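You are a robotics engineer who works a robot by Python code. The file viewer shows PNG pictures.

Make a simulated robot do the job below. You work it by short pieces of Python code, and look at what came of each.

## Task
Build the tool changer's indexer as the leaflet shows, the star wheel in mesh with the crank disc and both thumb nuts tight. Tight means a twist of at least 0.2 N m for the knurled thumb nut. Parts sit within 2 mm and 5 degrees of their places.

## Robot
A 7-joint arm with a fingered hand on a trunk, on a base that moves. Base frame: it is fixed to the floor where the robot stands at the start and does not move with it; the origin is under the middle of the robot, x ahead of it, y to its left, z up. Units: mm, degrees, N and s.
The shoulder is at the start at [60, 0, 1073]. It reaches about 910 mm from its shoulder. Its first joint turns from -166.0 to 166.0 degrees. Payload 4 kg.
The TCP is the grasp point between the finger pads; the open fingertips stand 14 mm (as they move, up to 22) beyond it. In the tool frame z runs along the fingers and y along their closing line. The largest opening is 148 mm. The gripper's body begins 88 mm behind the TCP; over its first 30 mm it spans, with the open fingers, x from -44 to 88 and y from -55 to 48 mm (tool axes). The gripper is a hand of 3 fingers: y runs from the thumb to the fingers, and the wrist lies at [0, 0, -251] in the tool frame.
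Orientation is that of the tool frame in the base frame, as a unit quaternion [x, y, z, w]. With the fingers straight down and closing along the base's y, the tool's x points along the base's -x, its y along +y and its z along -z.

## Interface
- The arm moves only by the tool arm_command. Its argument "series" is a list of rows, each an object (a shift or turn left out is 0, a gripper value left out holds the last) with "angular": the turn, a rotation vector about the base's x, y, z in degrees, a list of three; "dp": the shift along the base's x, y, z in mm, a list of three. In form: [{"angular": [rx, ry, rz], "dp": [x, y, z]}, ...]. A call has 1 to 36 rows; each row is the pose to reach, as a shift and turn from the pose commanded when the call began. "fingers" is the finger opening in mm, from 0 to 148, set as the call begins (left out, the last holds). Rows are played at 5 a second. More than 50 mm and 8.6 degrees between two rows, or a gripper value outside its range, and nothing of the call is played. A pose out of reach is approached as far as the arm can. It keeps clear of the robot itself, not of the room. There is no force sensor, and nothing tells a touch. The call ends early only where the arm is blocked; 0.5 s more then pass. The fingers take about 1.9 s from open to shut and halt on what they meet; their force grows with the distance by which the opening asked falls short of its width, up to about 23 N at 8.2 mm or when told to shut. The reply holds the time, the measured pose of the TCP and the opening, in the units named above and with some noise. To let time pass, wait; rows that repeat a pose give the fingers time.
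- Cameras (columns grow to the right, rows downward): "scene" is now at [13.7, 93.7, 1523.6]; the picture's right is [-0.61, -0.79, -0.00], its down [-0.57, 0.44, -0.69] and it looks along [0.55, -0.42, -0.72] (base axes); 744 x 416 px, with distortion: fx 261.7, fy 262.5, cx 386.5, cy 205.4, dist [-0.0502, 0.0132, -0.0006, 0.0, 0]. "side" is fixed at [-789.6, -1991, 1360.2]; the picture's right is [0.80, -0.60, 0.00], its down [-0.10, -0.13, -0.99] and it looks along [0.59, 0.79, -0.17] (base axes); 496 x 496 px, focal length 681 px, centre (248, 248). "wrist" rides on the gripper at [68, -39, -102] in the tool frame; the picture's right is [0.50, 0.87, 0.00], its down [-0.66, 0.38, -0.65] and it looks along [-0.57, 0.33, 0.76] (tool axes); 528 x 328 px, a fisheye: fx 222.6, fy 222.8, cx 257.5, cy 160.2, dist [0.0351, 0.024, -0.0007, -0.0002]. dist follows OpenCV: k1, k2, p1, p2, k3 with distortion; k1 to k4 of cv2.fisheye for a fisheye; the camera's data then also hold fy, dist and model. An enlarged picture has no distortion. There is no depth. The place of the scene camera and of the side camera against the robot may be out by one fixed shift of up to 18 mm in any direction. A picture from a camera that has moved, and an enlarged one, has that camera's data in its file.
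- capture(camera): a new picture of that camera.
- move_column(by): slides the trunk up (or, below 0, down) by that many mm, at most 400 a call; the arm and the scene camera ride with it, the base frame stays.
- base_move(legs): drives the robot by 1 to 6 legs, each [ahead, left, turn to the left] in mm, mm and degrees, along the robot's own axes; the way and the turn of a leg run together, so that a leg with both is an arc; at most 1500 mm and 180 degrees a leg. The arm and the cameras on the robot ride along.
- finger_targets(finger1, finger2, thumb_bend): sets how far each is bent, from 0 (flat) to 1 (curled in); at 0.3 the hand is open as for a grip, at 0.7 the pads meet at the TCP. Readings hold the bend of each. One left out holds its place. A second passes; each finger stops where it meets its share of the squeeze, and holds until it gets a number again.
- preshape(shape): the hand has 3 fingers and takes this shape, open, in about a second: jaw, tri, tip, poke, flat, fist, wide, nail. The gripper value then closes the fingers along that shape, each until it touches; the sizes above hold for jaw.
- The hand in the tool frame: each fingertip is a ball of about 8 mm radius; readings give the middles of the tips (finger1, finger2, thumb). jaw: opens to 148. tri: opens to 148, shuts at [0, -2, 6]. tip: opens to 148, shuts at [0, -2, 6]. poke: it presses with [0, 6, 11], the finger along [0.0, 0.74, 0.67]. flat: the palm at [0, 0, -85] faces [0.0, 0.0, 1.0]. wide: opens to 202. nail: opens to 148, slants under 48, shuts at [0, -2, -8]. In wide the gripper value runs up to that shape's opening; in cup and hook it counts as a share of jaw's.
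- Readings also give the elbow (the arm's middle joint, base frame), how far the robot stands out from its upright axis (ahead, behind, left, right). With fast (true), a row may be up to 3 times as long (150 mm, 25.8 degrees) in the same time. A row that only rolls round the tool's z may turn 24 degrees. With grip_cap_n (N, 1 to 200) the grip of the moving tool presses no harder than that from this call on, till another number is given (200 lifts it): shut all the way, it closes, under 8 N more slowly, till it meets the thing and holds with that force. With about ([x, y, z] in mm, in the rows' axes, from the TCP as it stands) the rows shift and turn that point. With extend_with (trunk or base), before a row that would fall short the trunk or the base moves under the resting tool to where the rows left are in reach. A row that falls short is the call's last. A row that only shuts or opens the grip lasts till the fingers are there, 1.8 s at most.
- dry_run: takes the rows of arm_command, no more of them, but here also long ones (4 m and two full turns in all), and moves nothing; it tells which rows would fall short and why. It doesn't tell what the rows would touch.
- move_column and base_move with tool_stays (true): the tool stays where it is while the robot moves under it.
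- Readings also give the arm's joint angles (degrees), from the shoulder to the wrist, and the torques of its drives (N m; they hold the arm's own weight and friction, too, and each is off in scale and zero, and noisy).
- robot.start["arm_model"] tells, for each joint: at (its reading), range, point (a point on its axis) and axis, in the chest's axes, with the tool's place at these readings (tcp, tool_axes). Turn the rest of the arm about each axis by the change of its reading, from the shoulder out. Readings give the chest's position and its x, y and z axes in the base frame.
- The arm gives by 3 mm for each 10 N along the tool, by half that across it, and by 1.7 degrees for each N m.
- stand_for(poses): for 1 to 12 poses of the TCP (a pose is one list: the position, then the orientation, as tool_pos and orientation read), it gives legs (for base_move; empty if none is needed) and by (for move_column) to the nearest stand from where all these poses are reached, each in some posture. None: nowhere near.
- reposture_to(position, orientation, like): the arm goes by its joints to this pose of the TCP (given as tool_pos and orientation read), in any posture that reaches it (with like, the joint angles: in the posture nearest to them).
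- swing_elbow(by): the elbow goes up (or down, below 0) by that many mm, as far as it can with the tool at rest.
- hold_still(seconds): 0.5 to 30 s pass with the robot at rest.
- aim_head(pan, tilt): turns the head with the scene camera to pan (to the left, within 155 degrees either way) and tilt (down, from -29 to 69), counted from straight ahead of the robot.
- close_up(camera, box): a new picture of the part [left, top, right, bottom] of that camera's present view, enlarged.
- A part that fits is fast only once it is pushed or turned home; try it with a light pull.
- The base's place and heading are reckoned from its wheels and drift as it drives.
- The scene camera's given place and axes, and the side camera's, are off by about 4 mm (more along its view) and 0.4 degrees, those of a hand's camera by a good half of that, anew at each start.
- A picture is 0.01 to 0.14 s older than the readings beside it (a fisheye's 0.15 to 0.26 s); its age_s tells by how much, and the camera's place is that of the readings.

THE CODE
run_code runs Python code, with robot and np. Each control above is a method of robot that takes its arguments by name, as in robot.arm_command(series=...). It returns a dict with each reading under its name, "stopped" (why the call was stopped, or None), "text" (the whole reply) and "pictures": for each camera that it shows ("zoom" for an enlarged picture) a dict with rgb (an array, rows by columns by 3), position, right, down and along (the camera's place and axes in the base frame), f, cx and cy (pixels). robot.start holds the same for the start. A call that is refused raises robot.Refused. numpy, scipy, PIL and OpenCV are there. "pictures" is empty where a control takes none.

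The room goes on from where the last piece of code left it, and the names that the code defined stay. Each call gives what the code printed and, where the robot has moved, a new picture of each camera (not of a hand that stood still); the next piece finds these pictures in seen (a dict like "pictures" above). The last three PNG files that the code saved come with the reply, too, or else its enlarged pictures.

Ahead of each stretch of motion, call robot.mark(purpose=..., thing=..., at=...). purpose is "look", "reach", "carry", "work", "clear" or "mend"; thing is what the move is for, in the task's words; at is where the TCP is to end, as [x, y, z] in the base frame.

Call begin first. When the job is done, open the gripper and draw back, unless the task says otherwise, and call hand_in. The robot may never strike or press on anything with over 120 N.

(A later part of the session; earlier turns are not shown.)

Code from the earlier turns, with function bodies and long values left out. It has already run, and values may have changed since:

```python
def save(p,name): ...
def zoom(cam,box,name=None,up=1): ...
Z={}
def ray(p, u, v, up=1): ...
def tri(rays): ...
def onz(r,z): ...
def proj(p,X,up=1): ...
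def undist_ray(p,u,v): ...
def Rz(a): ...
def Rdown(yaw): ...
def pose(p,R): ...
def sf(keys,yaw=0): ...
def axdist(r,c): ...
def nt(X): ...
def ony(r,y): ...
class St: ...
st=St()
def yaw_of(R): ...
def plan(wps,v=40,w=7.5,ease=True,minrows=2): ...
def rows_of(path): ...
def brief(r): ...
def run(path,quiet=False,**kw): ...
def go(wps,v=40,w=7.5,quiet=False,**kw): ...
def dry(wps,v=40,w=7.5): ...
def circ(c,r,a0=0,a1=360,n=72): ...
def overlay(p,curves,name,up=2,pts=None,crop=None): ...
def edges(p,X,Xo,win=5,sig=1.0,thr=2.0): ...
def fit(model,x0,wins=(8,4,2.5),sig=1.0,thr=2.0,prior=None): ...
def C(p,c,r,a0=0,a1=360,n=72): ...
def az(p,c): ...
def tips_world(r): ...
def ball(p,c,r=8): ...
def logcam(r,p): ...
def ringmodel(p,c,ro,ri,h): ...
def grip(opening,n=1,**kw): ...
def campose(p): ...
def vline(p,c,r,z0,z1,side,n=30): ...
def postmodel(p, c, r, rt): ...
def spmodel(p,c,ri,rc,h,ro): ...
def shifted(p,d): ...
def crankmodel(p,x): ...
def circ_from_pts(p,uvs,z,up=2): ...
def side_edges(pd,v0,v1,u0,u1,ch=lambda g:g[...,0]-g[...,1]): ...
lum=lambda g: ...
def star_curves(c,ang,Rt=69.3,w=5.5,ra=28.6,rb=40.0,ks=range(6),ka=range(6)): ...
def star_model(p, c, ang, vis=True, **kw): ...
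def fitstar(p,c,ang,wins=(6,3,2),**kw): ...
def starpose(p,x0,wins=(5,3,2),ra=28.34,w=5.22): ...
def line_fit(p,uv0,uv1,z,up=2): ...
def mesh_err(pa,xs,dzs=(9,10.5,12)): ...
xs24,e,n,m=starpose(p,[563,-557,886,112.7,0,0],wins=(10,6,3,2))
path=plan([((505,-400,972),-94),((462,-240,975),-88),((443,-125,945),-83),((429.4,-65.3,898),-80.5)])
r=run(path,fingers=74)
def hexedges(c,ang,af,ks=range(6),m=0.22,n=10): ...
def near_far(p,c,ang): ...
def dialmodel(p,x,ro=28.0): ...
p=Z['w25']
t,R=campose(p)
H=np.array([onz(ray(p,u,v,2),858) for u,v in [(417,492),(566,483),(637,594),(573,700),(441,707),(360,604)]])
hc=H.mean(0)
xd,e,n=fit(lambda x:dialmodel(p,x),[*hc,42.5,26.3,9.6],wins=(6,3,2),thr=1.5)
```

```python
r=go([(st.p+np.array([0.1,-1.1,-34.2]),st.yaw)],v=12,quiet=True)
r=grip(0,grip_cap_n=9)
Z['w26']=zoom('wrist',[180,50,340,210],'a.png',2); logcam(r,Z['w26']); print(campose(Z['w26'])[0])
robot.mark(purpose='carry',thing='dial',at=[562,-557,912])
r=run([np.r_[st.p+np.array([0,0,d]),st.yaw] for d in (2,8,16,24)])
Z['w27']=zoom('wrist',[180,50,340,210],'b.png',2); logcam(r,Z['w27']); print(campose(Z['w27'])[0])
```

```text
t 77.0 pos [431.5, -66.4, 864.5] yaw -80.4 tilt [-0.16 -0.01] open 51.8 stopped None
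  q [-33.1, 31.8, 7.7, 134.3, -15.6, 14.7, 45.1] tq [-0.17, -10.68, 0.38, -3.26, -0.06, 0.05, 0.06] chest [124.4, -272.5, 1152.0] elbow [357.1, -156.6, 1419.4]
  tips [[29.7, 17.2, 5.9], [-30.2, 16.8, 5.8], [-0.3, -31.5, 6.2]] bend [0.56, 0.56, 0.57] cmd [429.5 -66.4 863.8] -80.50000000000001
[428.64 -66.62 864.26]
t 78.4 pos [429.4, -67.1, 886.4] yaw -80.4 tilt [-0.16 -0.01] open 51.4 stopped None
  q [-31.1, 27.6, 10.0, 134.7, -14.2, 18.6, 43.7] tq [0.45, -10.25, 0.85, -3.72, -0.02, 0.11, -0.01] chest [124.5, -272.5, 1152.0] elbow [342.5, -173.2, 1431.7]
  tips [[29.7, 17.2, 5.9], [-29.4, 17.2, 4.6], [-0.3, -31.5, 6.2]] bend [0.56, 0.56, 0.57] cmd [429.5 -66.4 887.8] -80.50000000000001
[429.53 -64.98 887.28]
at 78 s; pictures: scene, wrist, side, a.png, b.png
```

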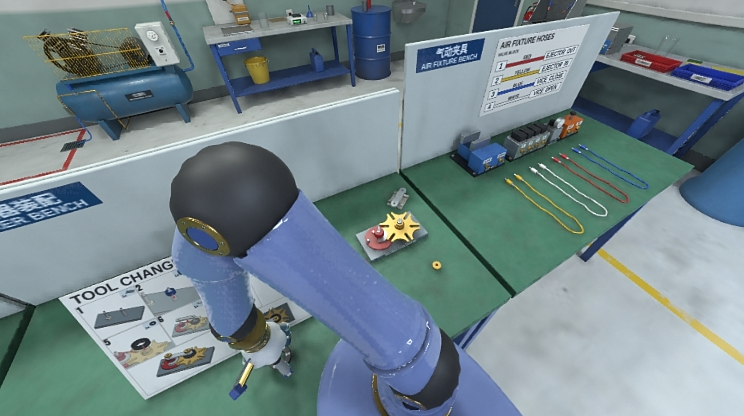

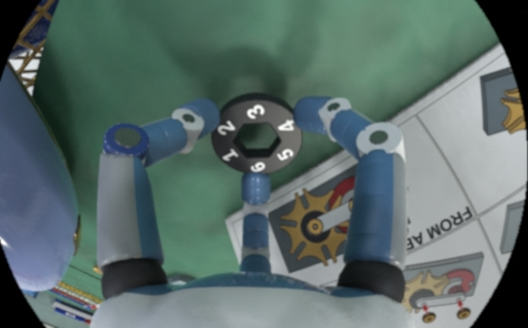

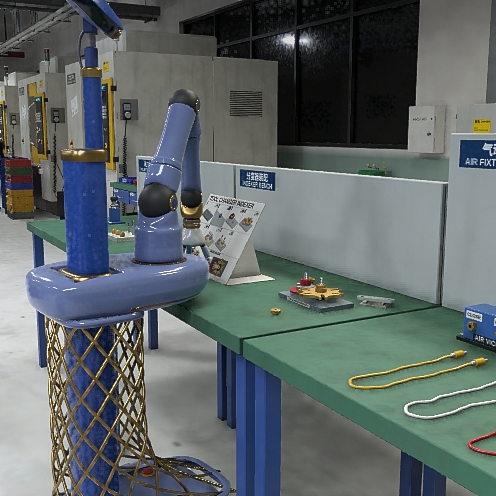

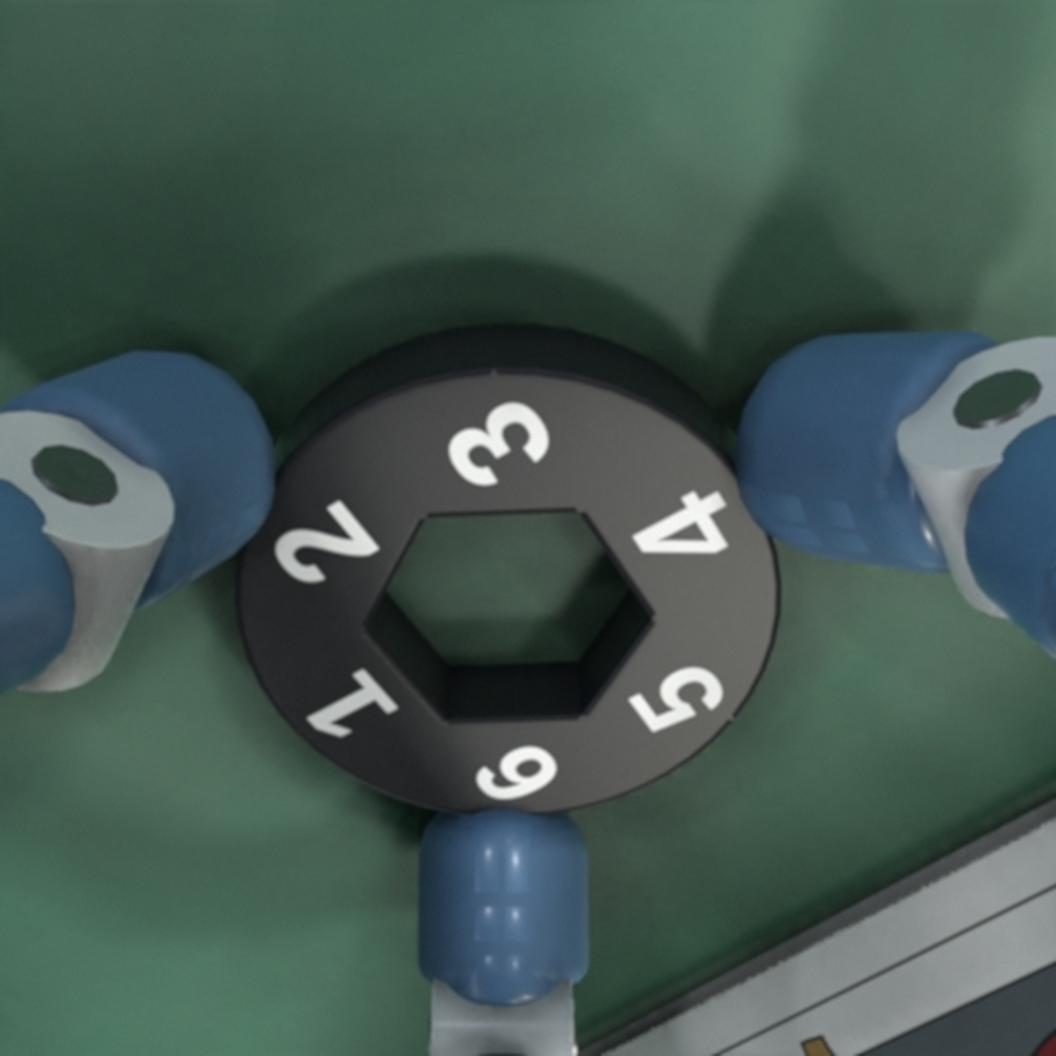

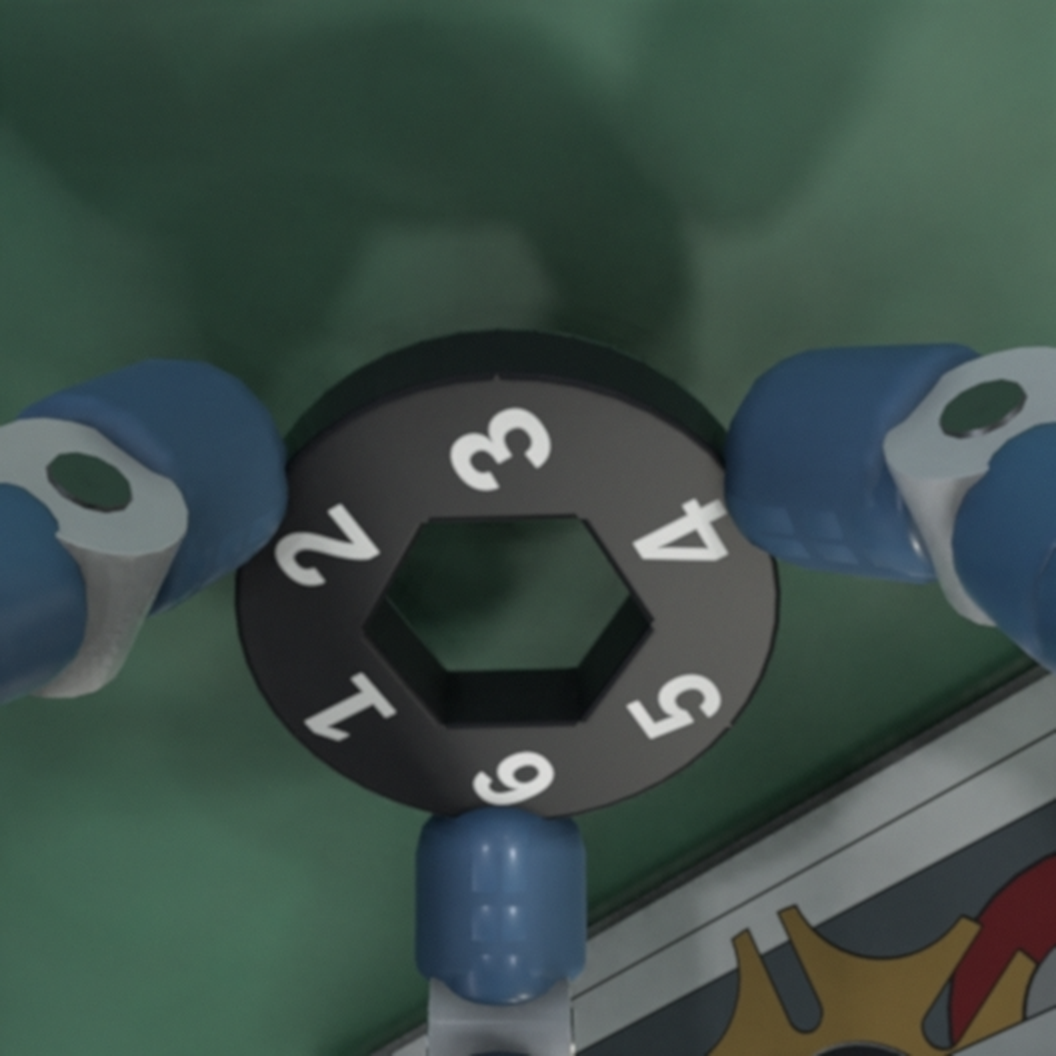

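```python
p=Z['w27']; t,R=campose(p)
xd,e,n=fit(lambda x:dialmodel(p,x),[*(t+np.array([0,-0.5,-8.7])),41.5,26.3,9.8],wins=(8,4,2),thr=1.5); print(xd,e,n,'rel',xd[:3]-t,yaw_of(R))
rel_ang=xd[3]-yaw_of(R)
# hex of the star wheel in the earlier close picture
pp=Z['w19h']; H=np.array([onz(ray(pp,u,v,2),916) for u,v in [(258,297),(724,281),(952,596),(742,887),(328,899),(78,623)]]); hc=H.mean(0); print('star hex (slot 111.54):',np.linalg.norm(H-hc,axis=1),np.degrees(np.arctan2((H-hc)[:,1],(H-hc)[:,0]))%60)
yaw_t=22.75-rel_ang; yaw_t=((yaw_t+100+30)%60)-30-100; print(yaw_t)
r=go([((440,-115,945),-83),((462,-240,975),-88),((510,-410,975),-95),((556,-540,968),yaw_t),((561.8,-556.8,955),yaw_t)],v=38)
Z['w28']=zoom('wrist',[180,50,340,210],'a.png',2); logcam(r,Z['w28']); print(campose(Z['w28'])[0])
Z['d28']=zoom('side',[292,250,352,310],'b.png',2)
```

```text
[430.53 -66.72 878.95  42.09  26.37  10.03] 0.36850527710173653 158 rel [ 1.01 -1.73 -8.32] -80.37813532261451
star hex (slot 111.54): [14.66 14.49 14.5  14.73 14.55 14.52] [21.21 21.65 20.91 21.45 21.46 20.69]
-99.72001489046139
t 82.2 pos [562.9, -558.5, 955.8] yaw -99.8 tilt [-0.07  0.09] open 51.1 stopped None
  q [33.2, 34.4, -4.5, 100.7, 3.6, 45.2, -29.8] tq [0.21, -13.92, 0.01, -5.71, -0.03, 0.15, 0.0] chest [124.4, -272.6, 1152.0] elbow [365.8, -393.7, 1409.4]
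  tips [[28.9, 16.8, 5.5], [-29.4, 17.2, 4.6], [-0.3, -31.5, 6.2]] bend [0.56, 0.56, 0.57] cmd [ 561.8 -556.8  955. ] -99.72001489046139
[ 561.75 -556.88  956.08]
at 82 s; pictures: scene, wrist, side, a.png, b.png
```

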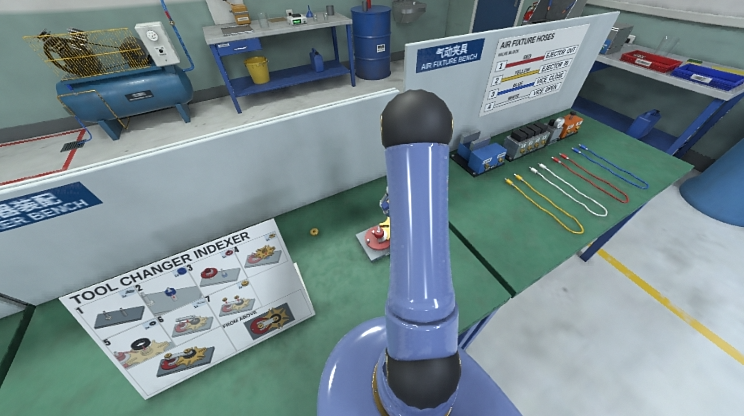

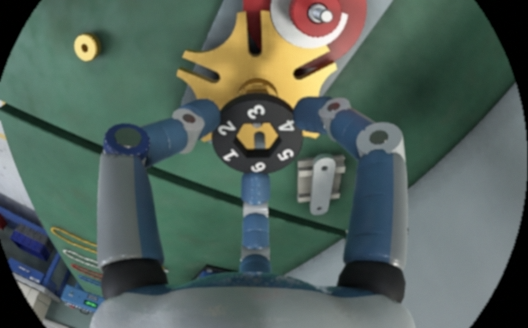

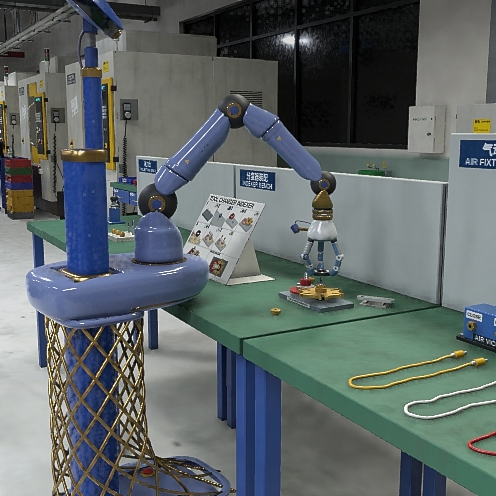

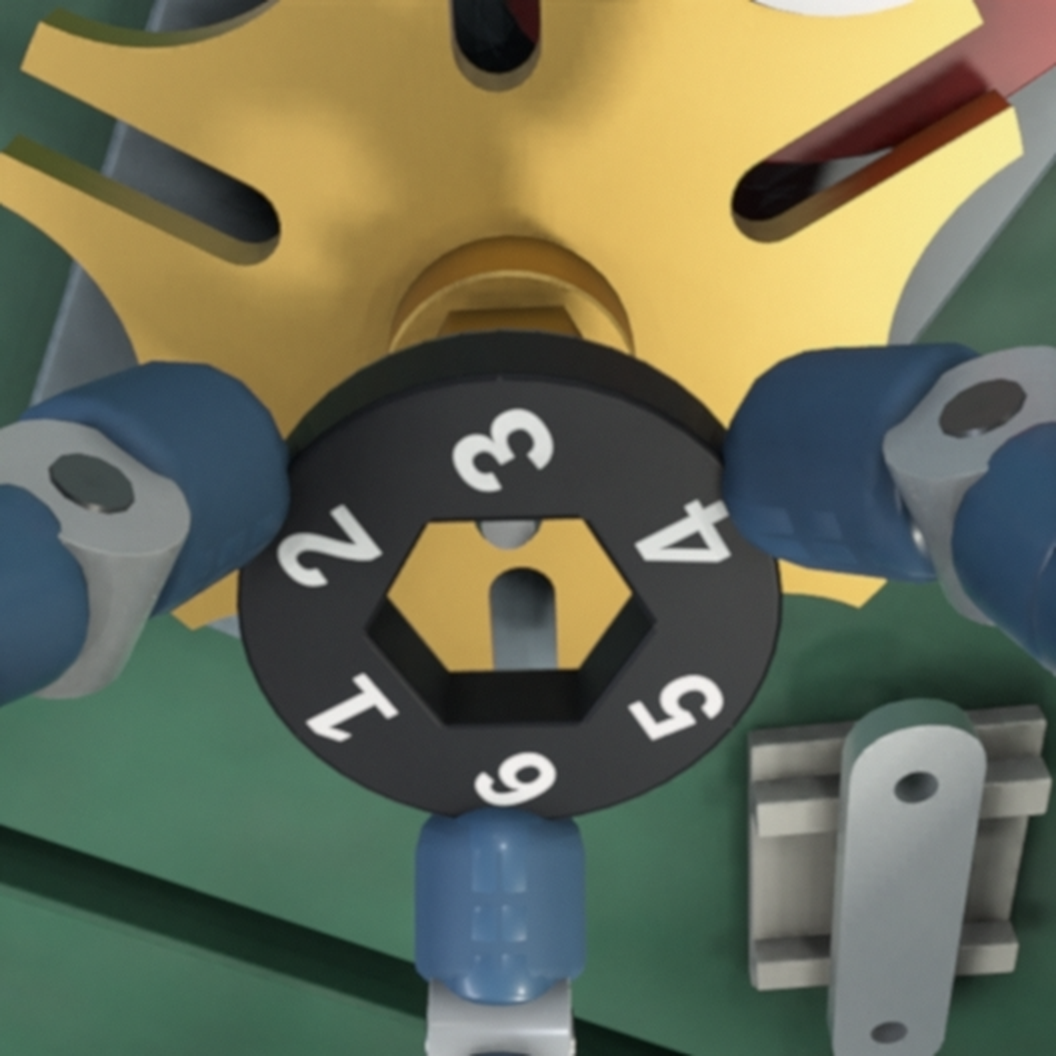

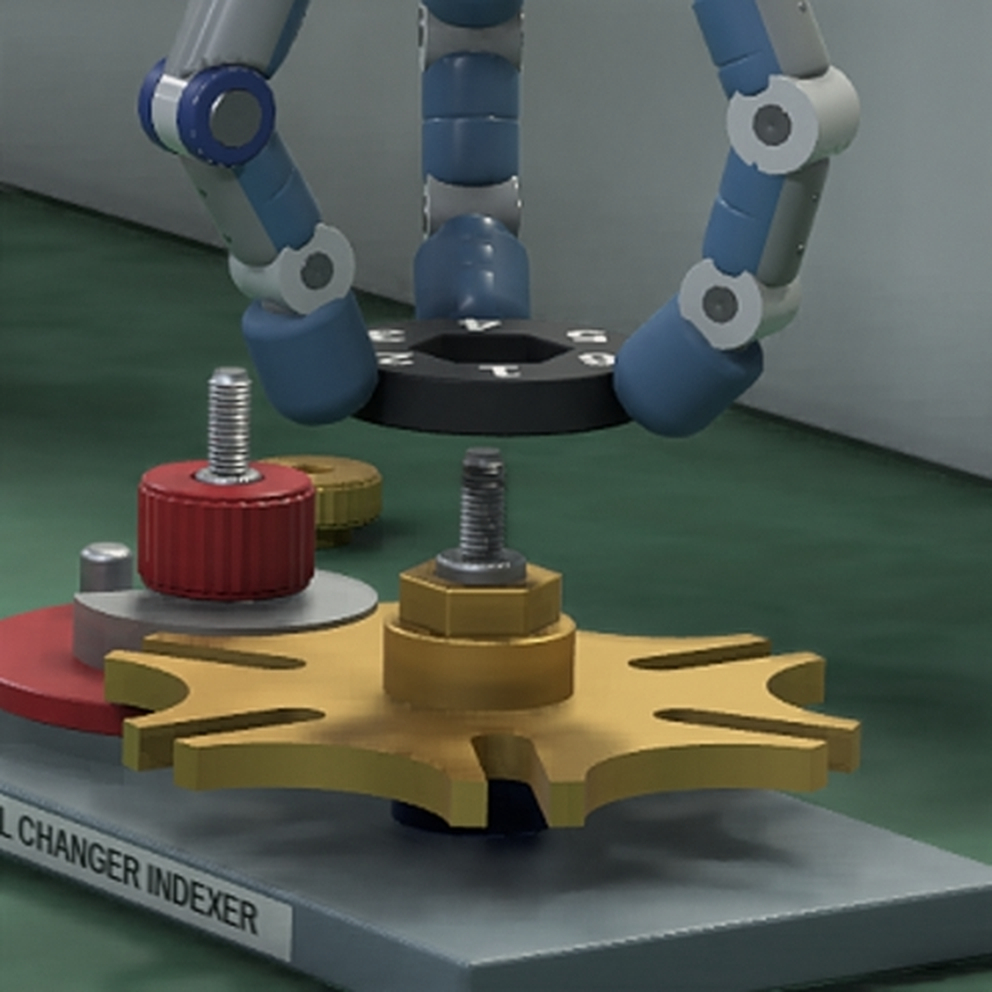

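```python
b=st.p+np.array([-0.77,1.67,0])
r=go([(b+np.array([0,0,-8]),st.yaw),(b+np.array([0,0,-30.5]),st.yaw)],v=9)
Z['w29']=zoom('wrist',[225,100,290,165],'a.png',2); logcam(r,Z['w29']); print(campose(Z['w29'])[0])
Z['w29b']=zoom('wrist',[140,0,380,240]); Z['w29c']=zoom('wrist',[180,50,340,210])
Z['d29']=zoom('side',[292,250,352,310],'b.png',2)
p=Z['w29b']; t,R=campose(p)
xs,e,n,m=starpose(p,[562,-557,886,112.7,0,0],wins=(10,6,3,2)); print(xs,e,n)
xd,e,n=fit(lambda x:dialmodel(Z['w29c'],x),[*(t+np.array([0.4,-1.9,-8.3])),22.7,26.3,10],wins=(6,3,2),thr=1.5); print(xd,e,n,'rel',xd[:3]-t,yaw_of(R))
```

```text
t 83.8 pos [561.9, -556.4, 923.7] yaw -99.8 tilt [-0.16  0.01] open 51.1 stopped None
  q [33.3, 37.5, -4.2, 101.9, 3.9, 40.9, -29.9] tq [0.02, -13.99, -0.24, -5.19, -0.06, 0.02, 0.03] chest [124.5, -272.7, 1152.0] elbow [377.1, -402.1, 1398.8]
  tips [[28.9, 16.8, 5.5], [-29.4, 17.2, 4.6], [-0.3, -31.5, 6.2]] bend [0.56, 0.56, 0.57] cmd [ 561.03 -555.13  924.5 ] -99.72001489046139
[ 561.51 -554.6   924.81]
[ 562.99 -556.69  885.81  112.62   -0.04    0.01] 0.21380463218970475 180
[ 562.16 -556.2   917.44   21.97   25.74   10.05] 0.18128500967214836 142 rel [ 0.65 -1.59 -7.37] -99.83975104430553
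at 84 s; pictures: scene, wrist, side, a.png, b.png
```

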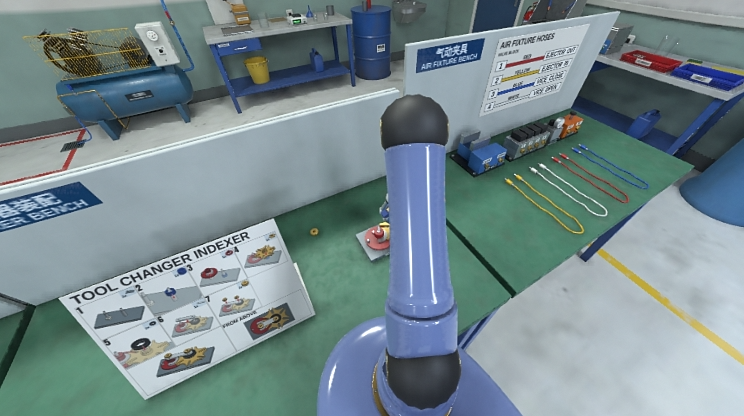

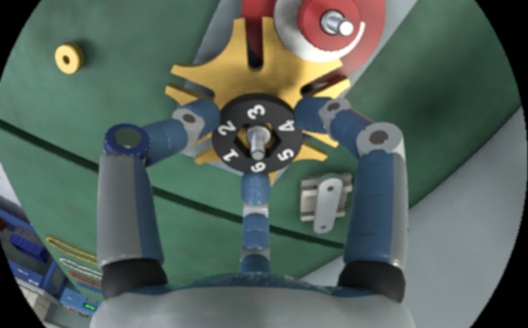

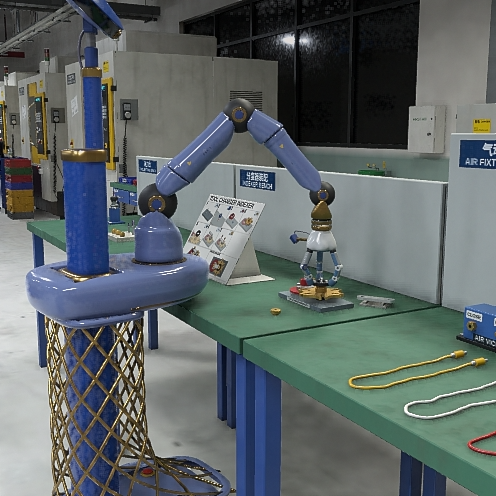

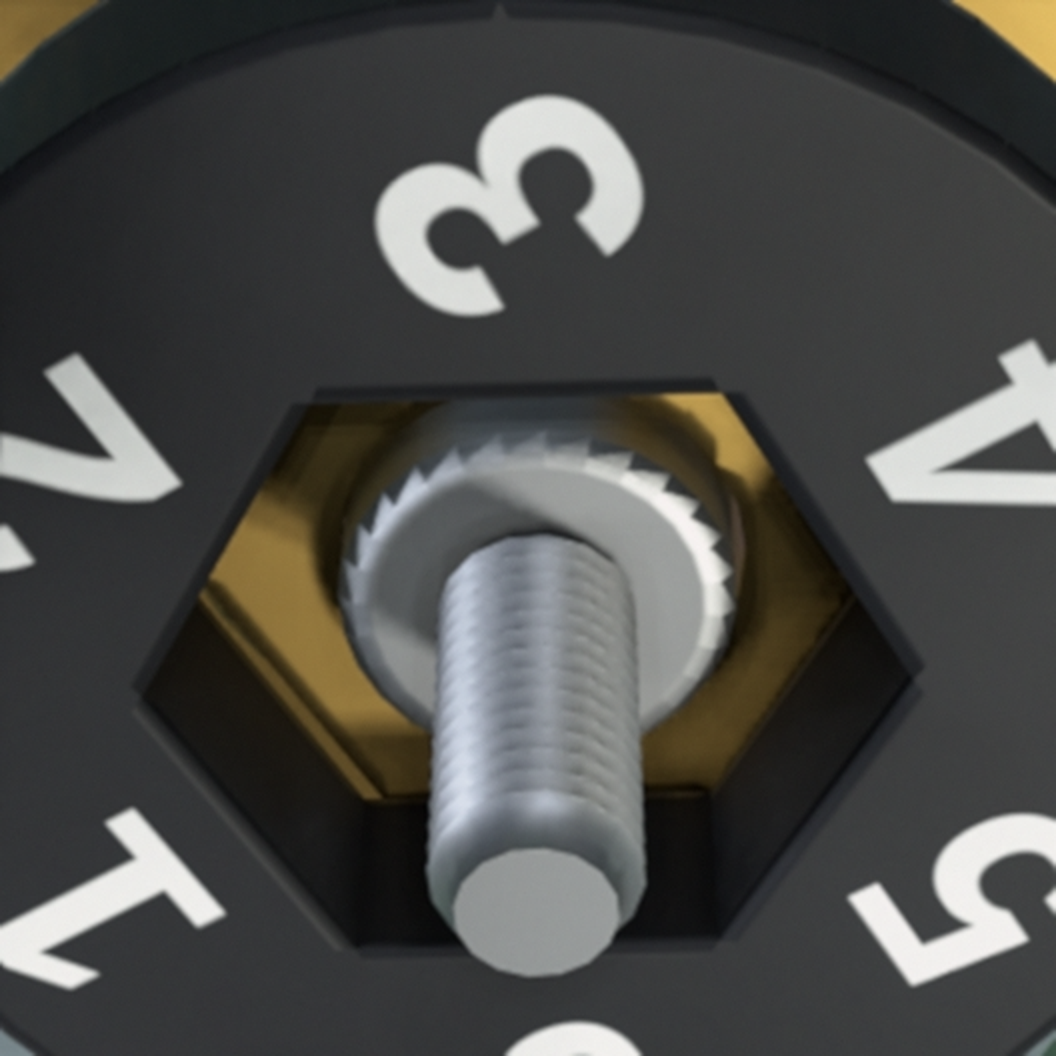

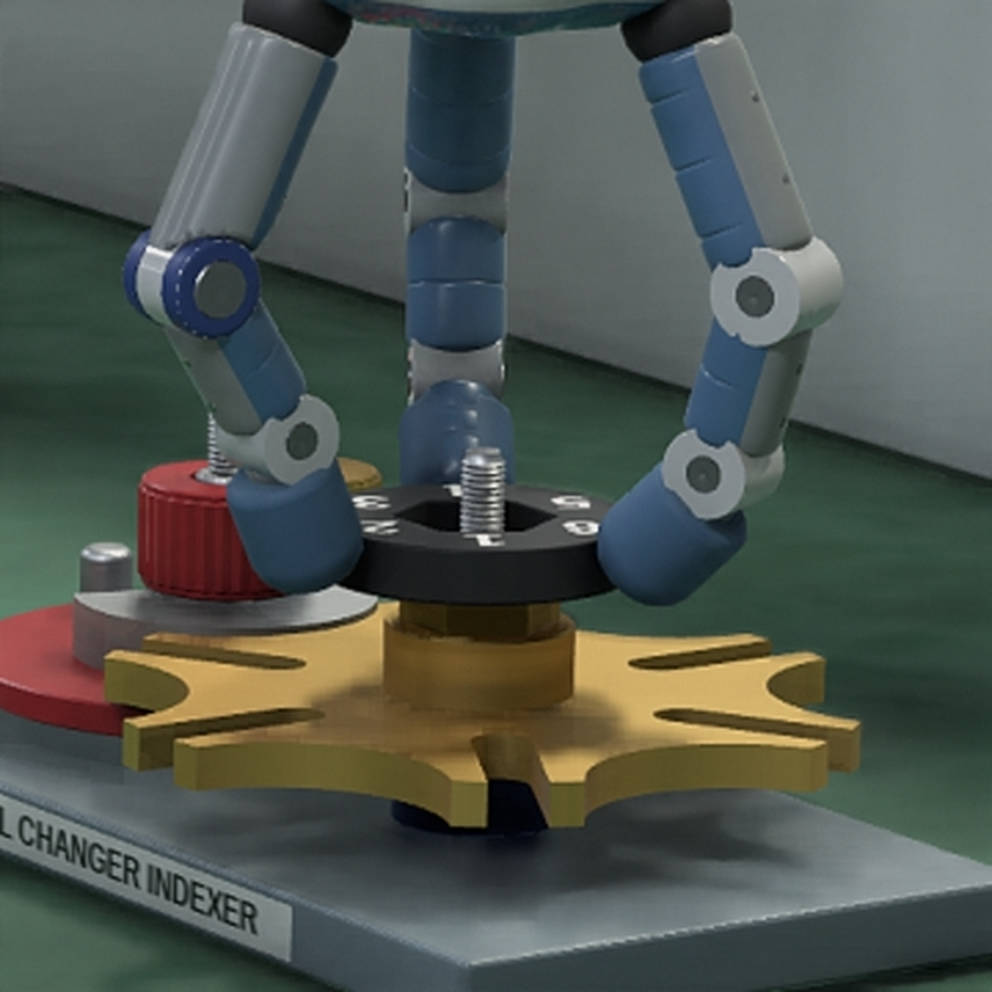

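```python
b=st.p+np.array([0.52,-0.25,0])
r=run([np.r_[b+np.array([0,0,-d]),st.yaw] for d in (0.3,1.5,3,5.5,8,9.3)])
Z['w30']=zoom('wrist',[225,100,290,165],'a.png',2); logcam(r,Z['w30']); print(campose(Z['w30'])[0])
Z['d30']=zoom('side',[292,255,352,315],'b.png',2)
Z['w30b']=zoom('wrist',[290,165,370,250],'c.png',2)
```

```text
t 85.2 pos [561.3, -555.8, 917.0] yaw -99.8 tilt [-0.16  0.01] open 51.0 stopped None
  q [33.4, 38.6, -4.1, 101.8, 4.0, 39.8, -30.0] tq [0.16, -14.62, -0.04, -5.23, 0.0, 0.16, -0.02] chest [124.5, -272.7, 1152.0] elbow [382.0, -408.4, 1395.3]
  tips [[28.9, 16.8, 5.5], [-29.4, 17.2, 4.6], [-0.3, -31.5, 6.2]] bend [0.56, 0.56, 0.57] cmd [ 561.55 -555.38  915.2 ] -99.72001489046139
[ 561.63 -555.29  916.48]
at 85 s; pictures: scene, wrist, side, a.png, b.png, c.png
```

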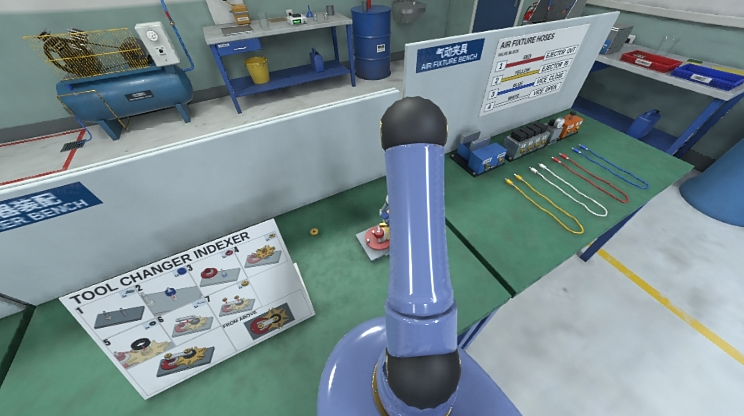

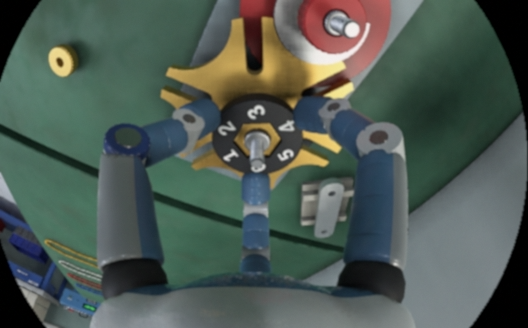

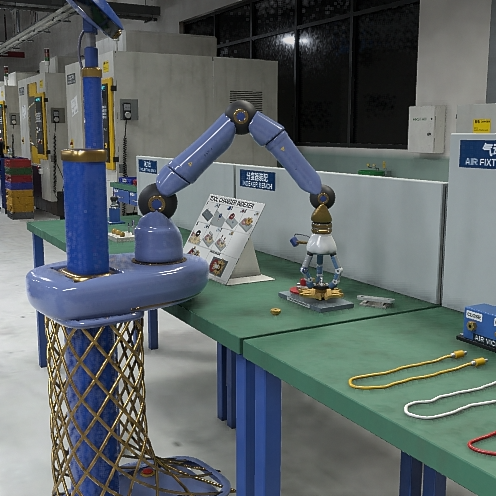

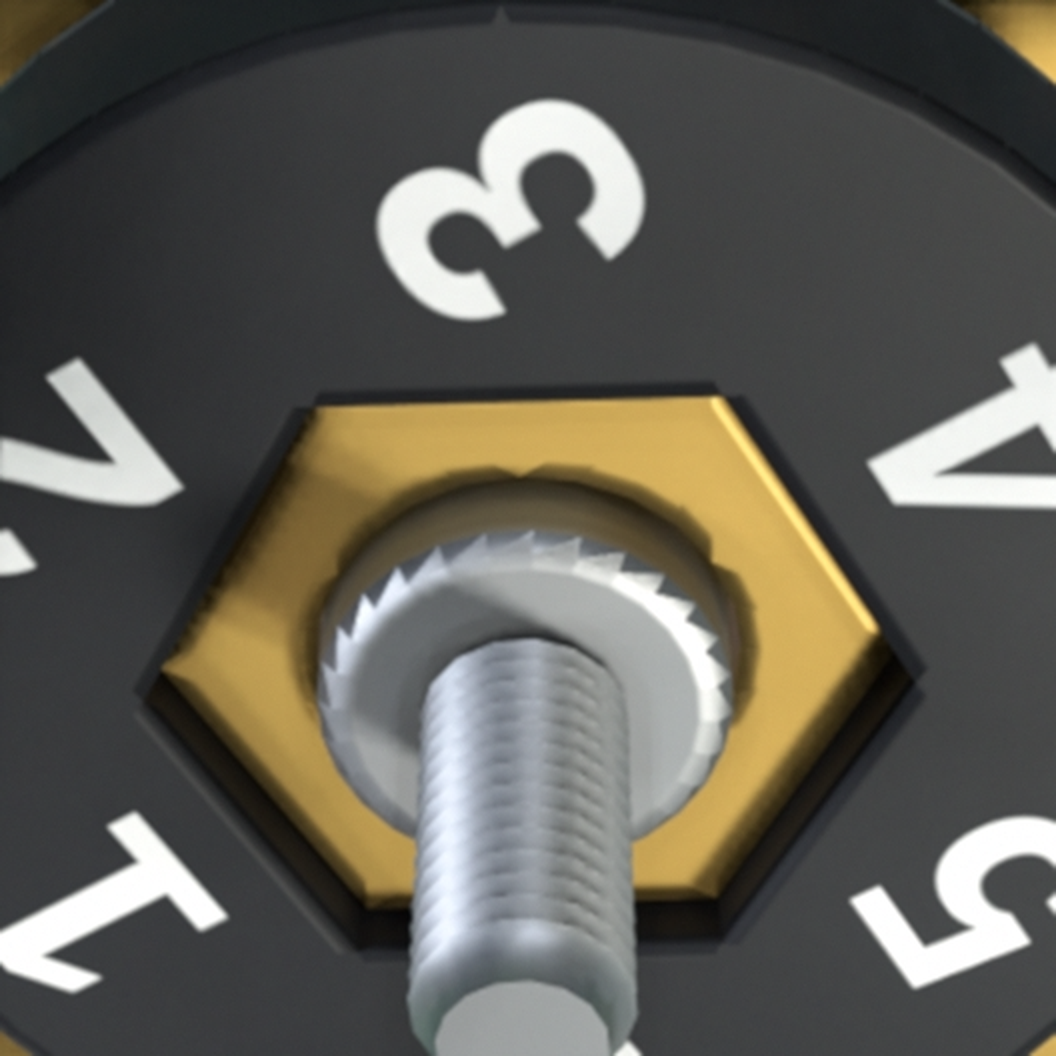

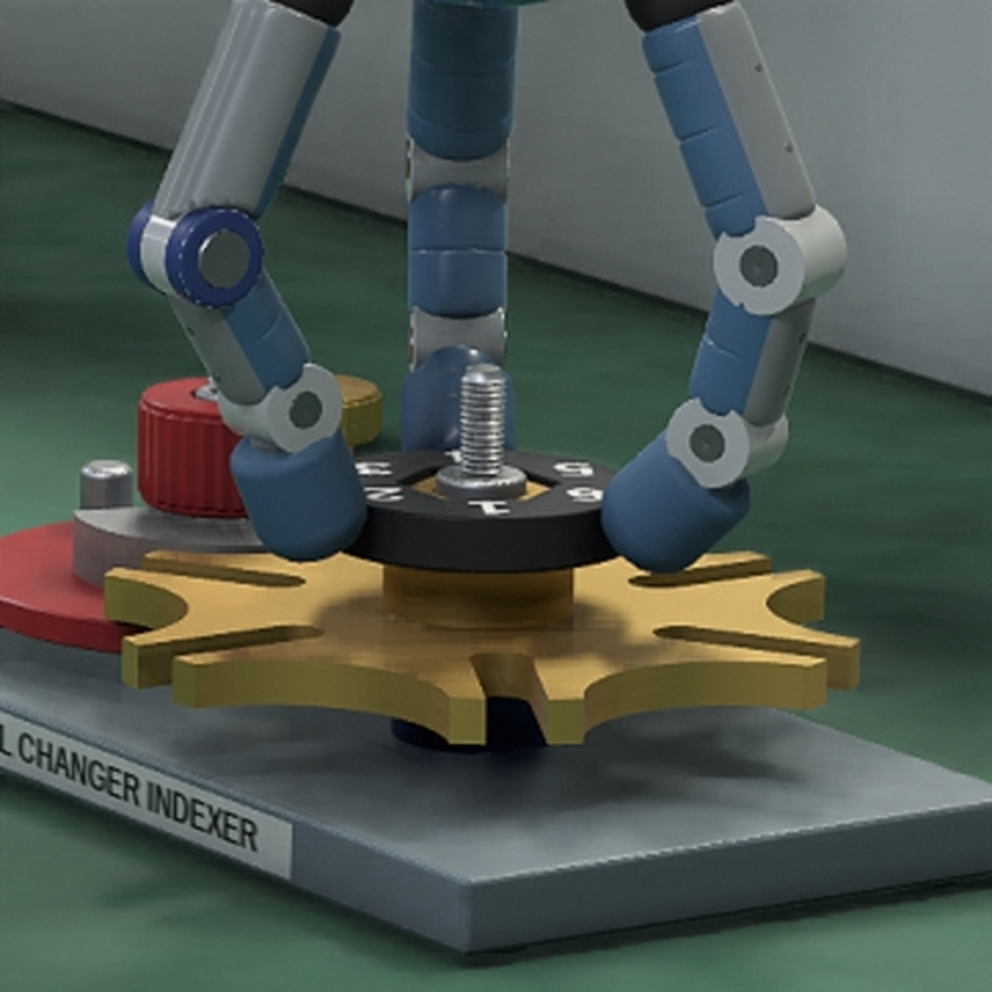

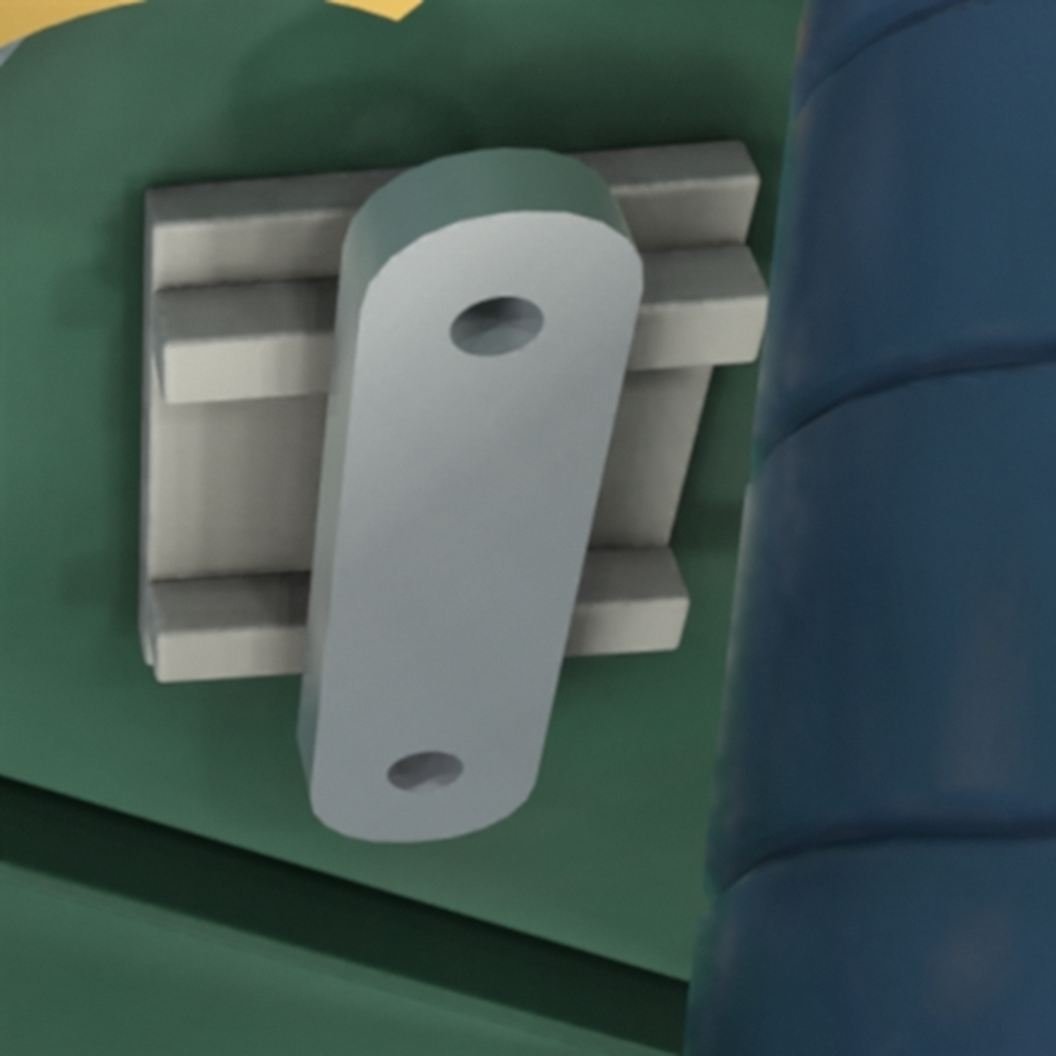

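```python
p=Z['w30b']
for z in (866,868,870):
    h1=circ_from_pts(p,[(449,331),(543,320),(503,296),(490,356)],z); h2=circ_from_pts(p,[(387,775),(464,768),(431,751),(420,793)],z)
    d=h2[0]-h1[0]; print(z,h1,h2,np.linalg.norm(d),np.degrees(np.arctan2(d[1],d[0])))
z=868
h1=circ_from_pts(p,[(449,331),(543,320),(503,296),(490,356)],z)[0]; h2=circ_from_pts(p,[(387,775),(464,768),(431,751),(420,793)],z)[0]
cb=(h1+h2)/2; e=(h2-h1)/np.linalg.norm(h2-h1); f=np.array([-e[1],e[0],0])
def loc(X): return np.array([(X-cb)@e,(X-cb)@f,X[2]])
for n_,uv,zz in [('edgeL',(355,350),z),('edgeL2',(318,700),z),('edgeR',(630,340),z),('edgeR2',(560,680),z),('end',(530,212),z),('end2',(400,842),z),
  ('rail1a',(163,342),860),('rail1b',(167,403),860),('rail1c',(767,295),860),('rail1d',(757,360),860),('rail2a',(157,630),860),('rail2b',(160,682),860),('rail2c',(689,596),860),('rail2d',(680,647),860),('base',(153,222),854),('base2',(760,177),854)]:
    print(n_,loc(onz(ray(p,*uv,2),zz)))
Z['d30b']=zoom('side',[348,275,408,335],'a.png',2)
pd=Z['d30b']; print(((cb-pd['position'])@pd['along'])/pd['f']/2, cb)
print('wall n',nt(cb),nt(h2))
```

```text
866 (array([ 672.63, -622.46,  866.  ]), np.float64(4.426369858715685)) (array([ 709.68, -694.52,  866.  ]), np.float64(4.556143331750036)) 81.03120734301834 -62.78748304976979
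868 (array([ 670.83, -620.61,  868.  ]), np.float64(4.368357147505954)) (array([ 707.4 , -691.73,  868.  ]), np.float64(4.4964297887595785)) 79.9691993830774 -62.78748304982182
870 (array([ 669.03, -618.77,  870.  ]), np.float64(4.310344436384896)) (array([ 705.11, -688.94,  870.  ]), np.float64(4.436716245670365)) 78.90719142314421 -62.78748304980398
edgeL [-38.07 -13.07 868.  ]
edgeL2 [ 23.09 -13.26 868.  ]
edgeR [-36.43  12.93 868.  ]
edgeR2 [ 22.19  13.26 868.  ]
end [-55.8    1.45 868.  ]
end2 [ 55.68  -1.72 868.  ]
rail1a [-31.68 -30.03 860.  ]
rail1b [-21.84 -29.49 860.  ]
rail1c [-31.77  29.14 860.  ]
rail1d [-21.66  29.88 860.  ]
rail2a [ 19.43 -30.04 860.  ]
rail2b [ 30.23 -29.56 860.  ]
rail2c [ 19.77  29.39 860.  ]
rail2d [ 30.02  29.92 860.  ]
base [-43.03 -30.25 854.  ]
base2 [-42.44  28.67 854.  ]
0.17852053534386472 [ 689.11 -656.17  868.  ]
wall n [ 772.4  -555.73  868.  ] [ 795.38 -588.46  868.  ]
at 85 s; pictures: a.png
```

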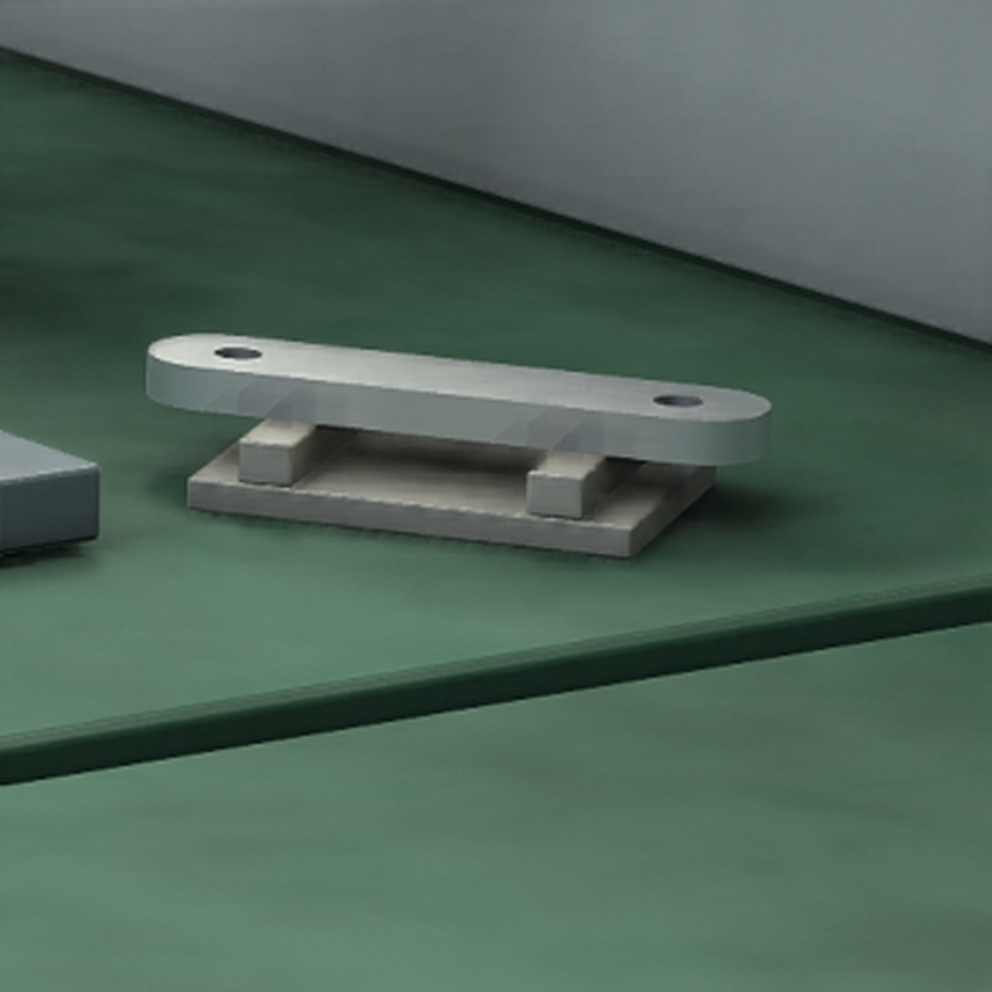

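```python
robot.mark(purpose='clear',thing='dial',at=[562,-556,955])
r=grip(72,quiet=True)
robot.mark(purpose='reach',thing='bridge',at=[687.5,-657,875])
r=go([(st.p+np.array([0,0,25]),st.yaw),((575,-566,962),-95),((660,-635,945),-70),((687.5,-657,905),-62.8)],v=32,fingers=90)
Z['w31']=zoom('wrist',[170,20,350,200],'a.png',2); logcam(r,Z['w31']); print(campose(Z['w31'])[0])
Z['d31']=zoom('side',[345,260,405,320],'b.png',2)
Z['d31b']=zoom('side',[285,262,355,332],'c.png',2)
```

```text
t 88.8 pos [689.9, -656.8, 905.1] yaw -62.7 tilt [-0.23  0.28] open 88.9 stopped None
  q [38.7, 67.1, 4.0, 46.3, -3.8, 67.2, -63.0] tq [0.0, -19.83, 0.3, -6.55, -0.01, 0.08, 0.05] chest [124.5, -272.8, 1152.0] elbow [437.0, -474.0, 1249.6]
  tips [[45.2, 25.8, 6.6], [-45.9, 27.2, 5.5], [-0.5, -51.8, 6.7]] bend [0.46, 0.46, 0.46] cmd [ 687.5 -657.   905. ] -62.8
[ 687.9  -657.63  904.92]
at 89 s; pictures: scene, wrist, side, a.png, b.png, c.png
```

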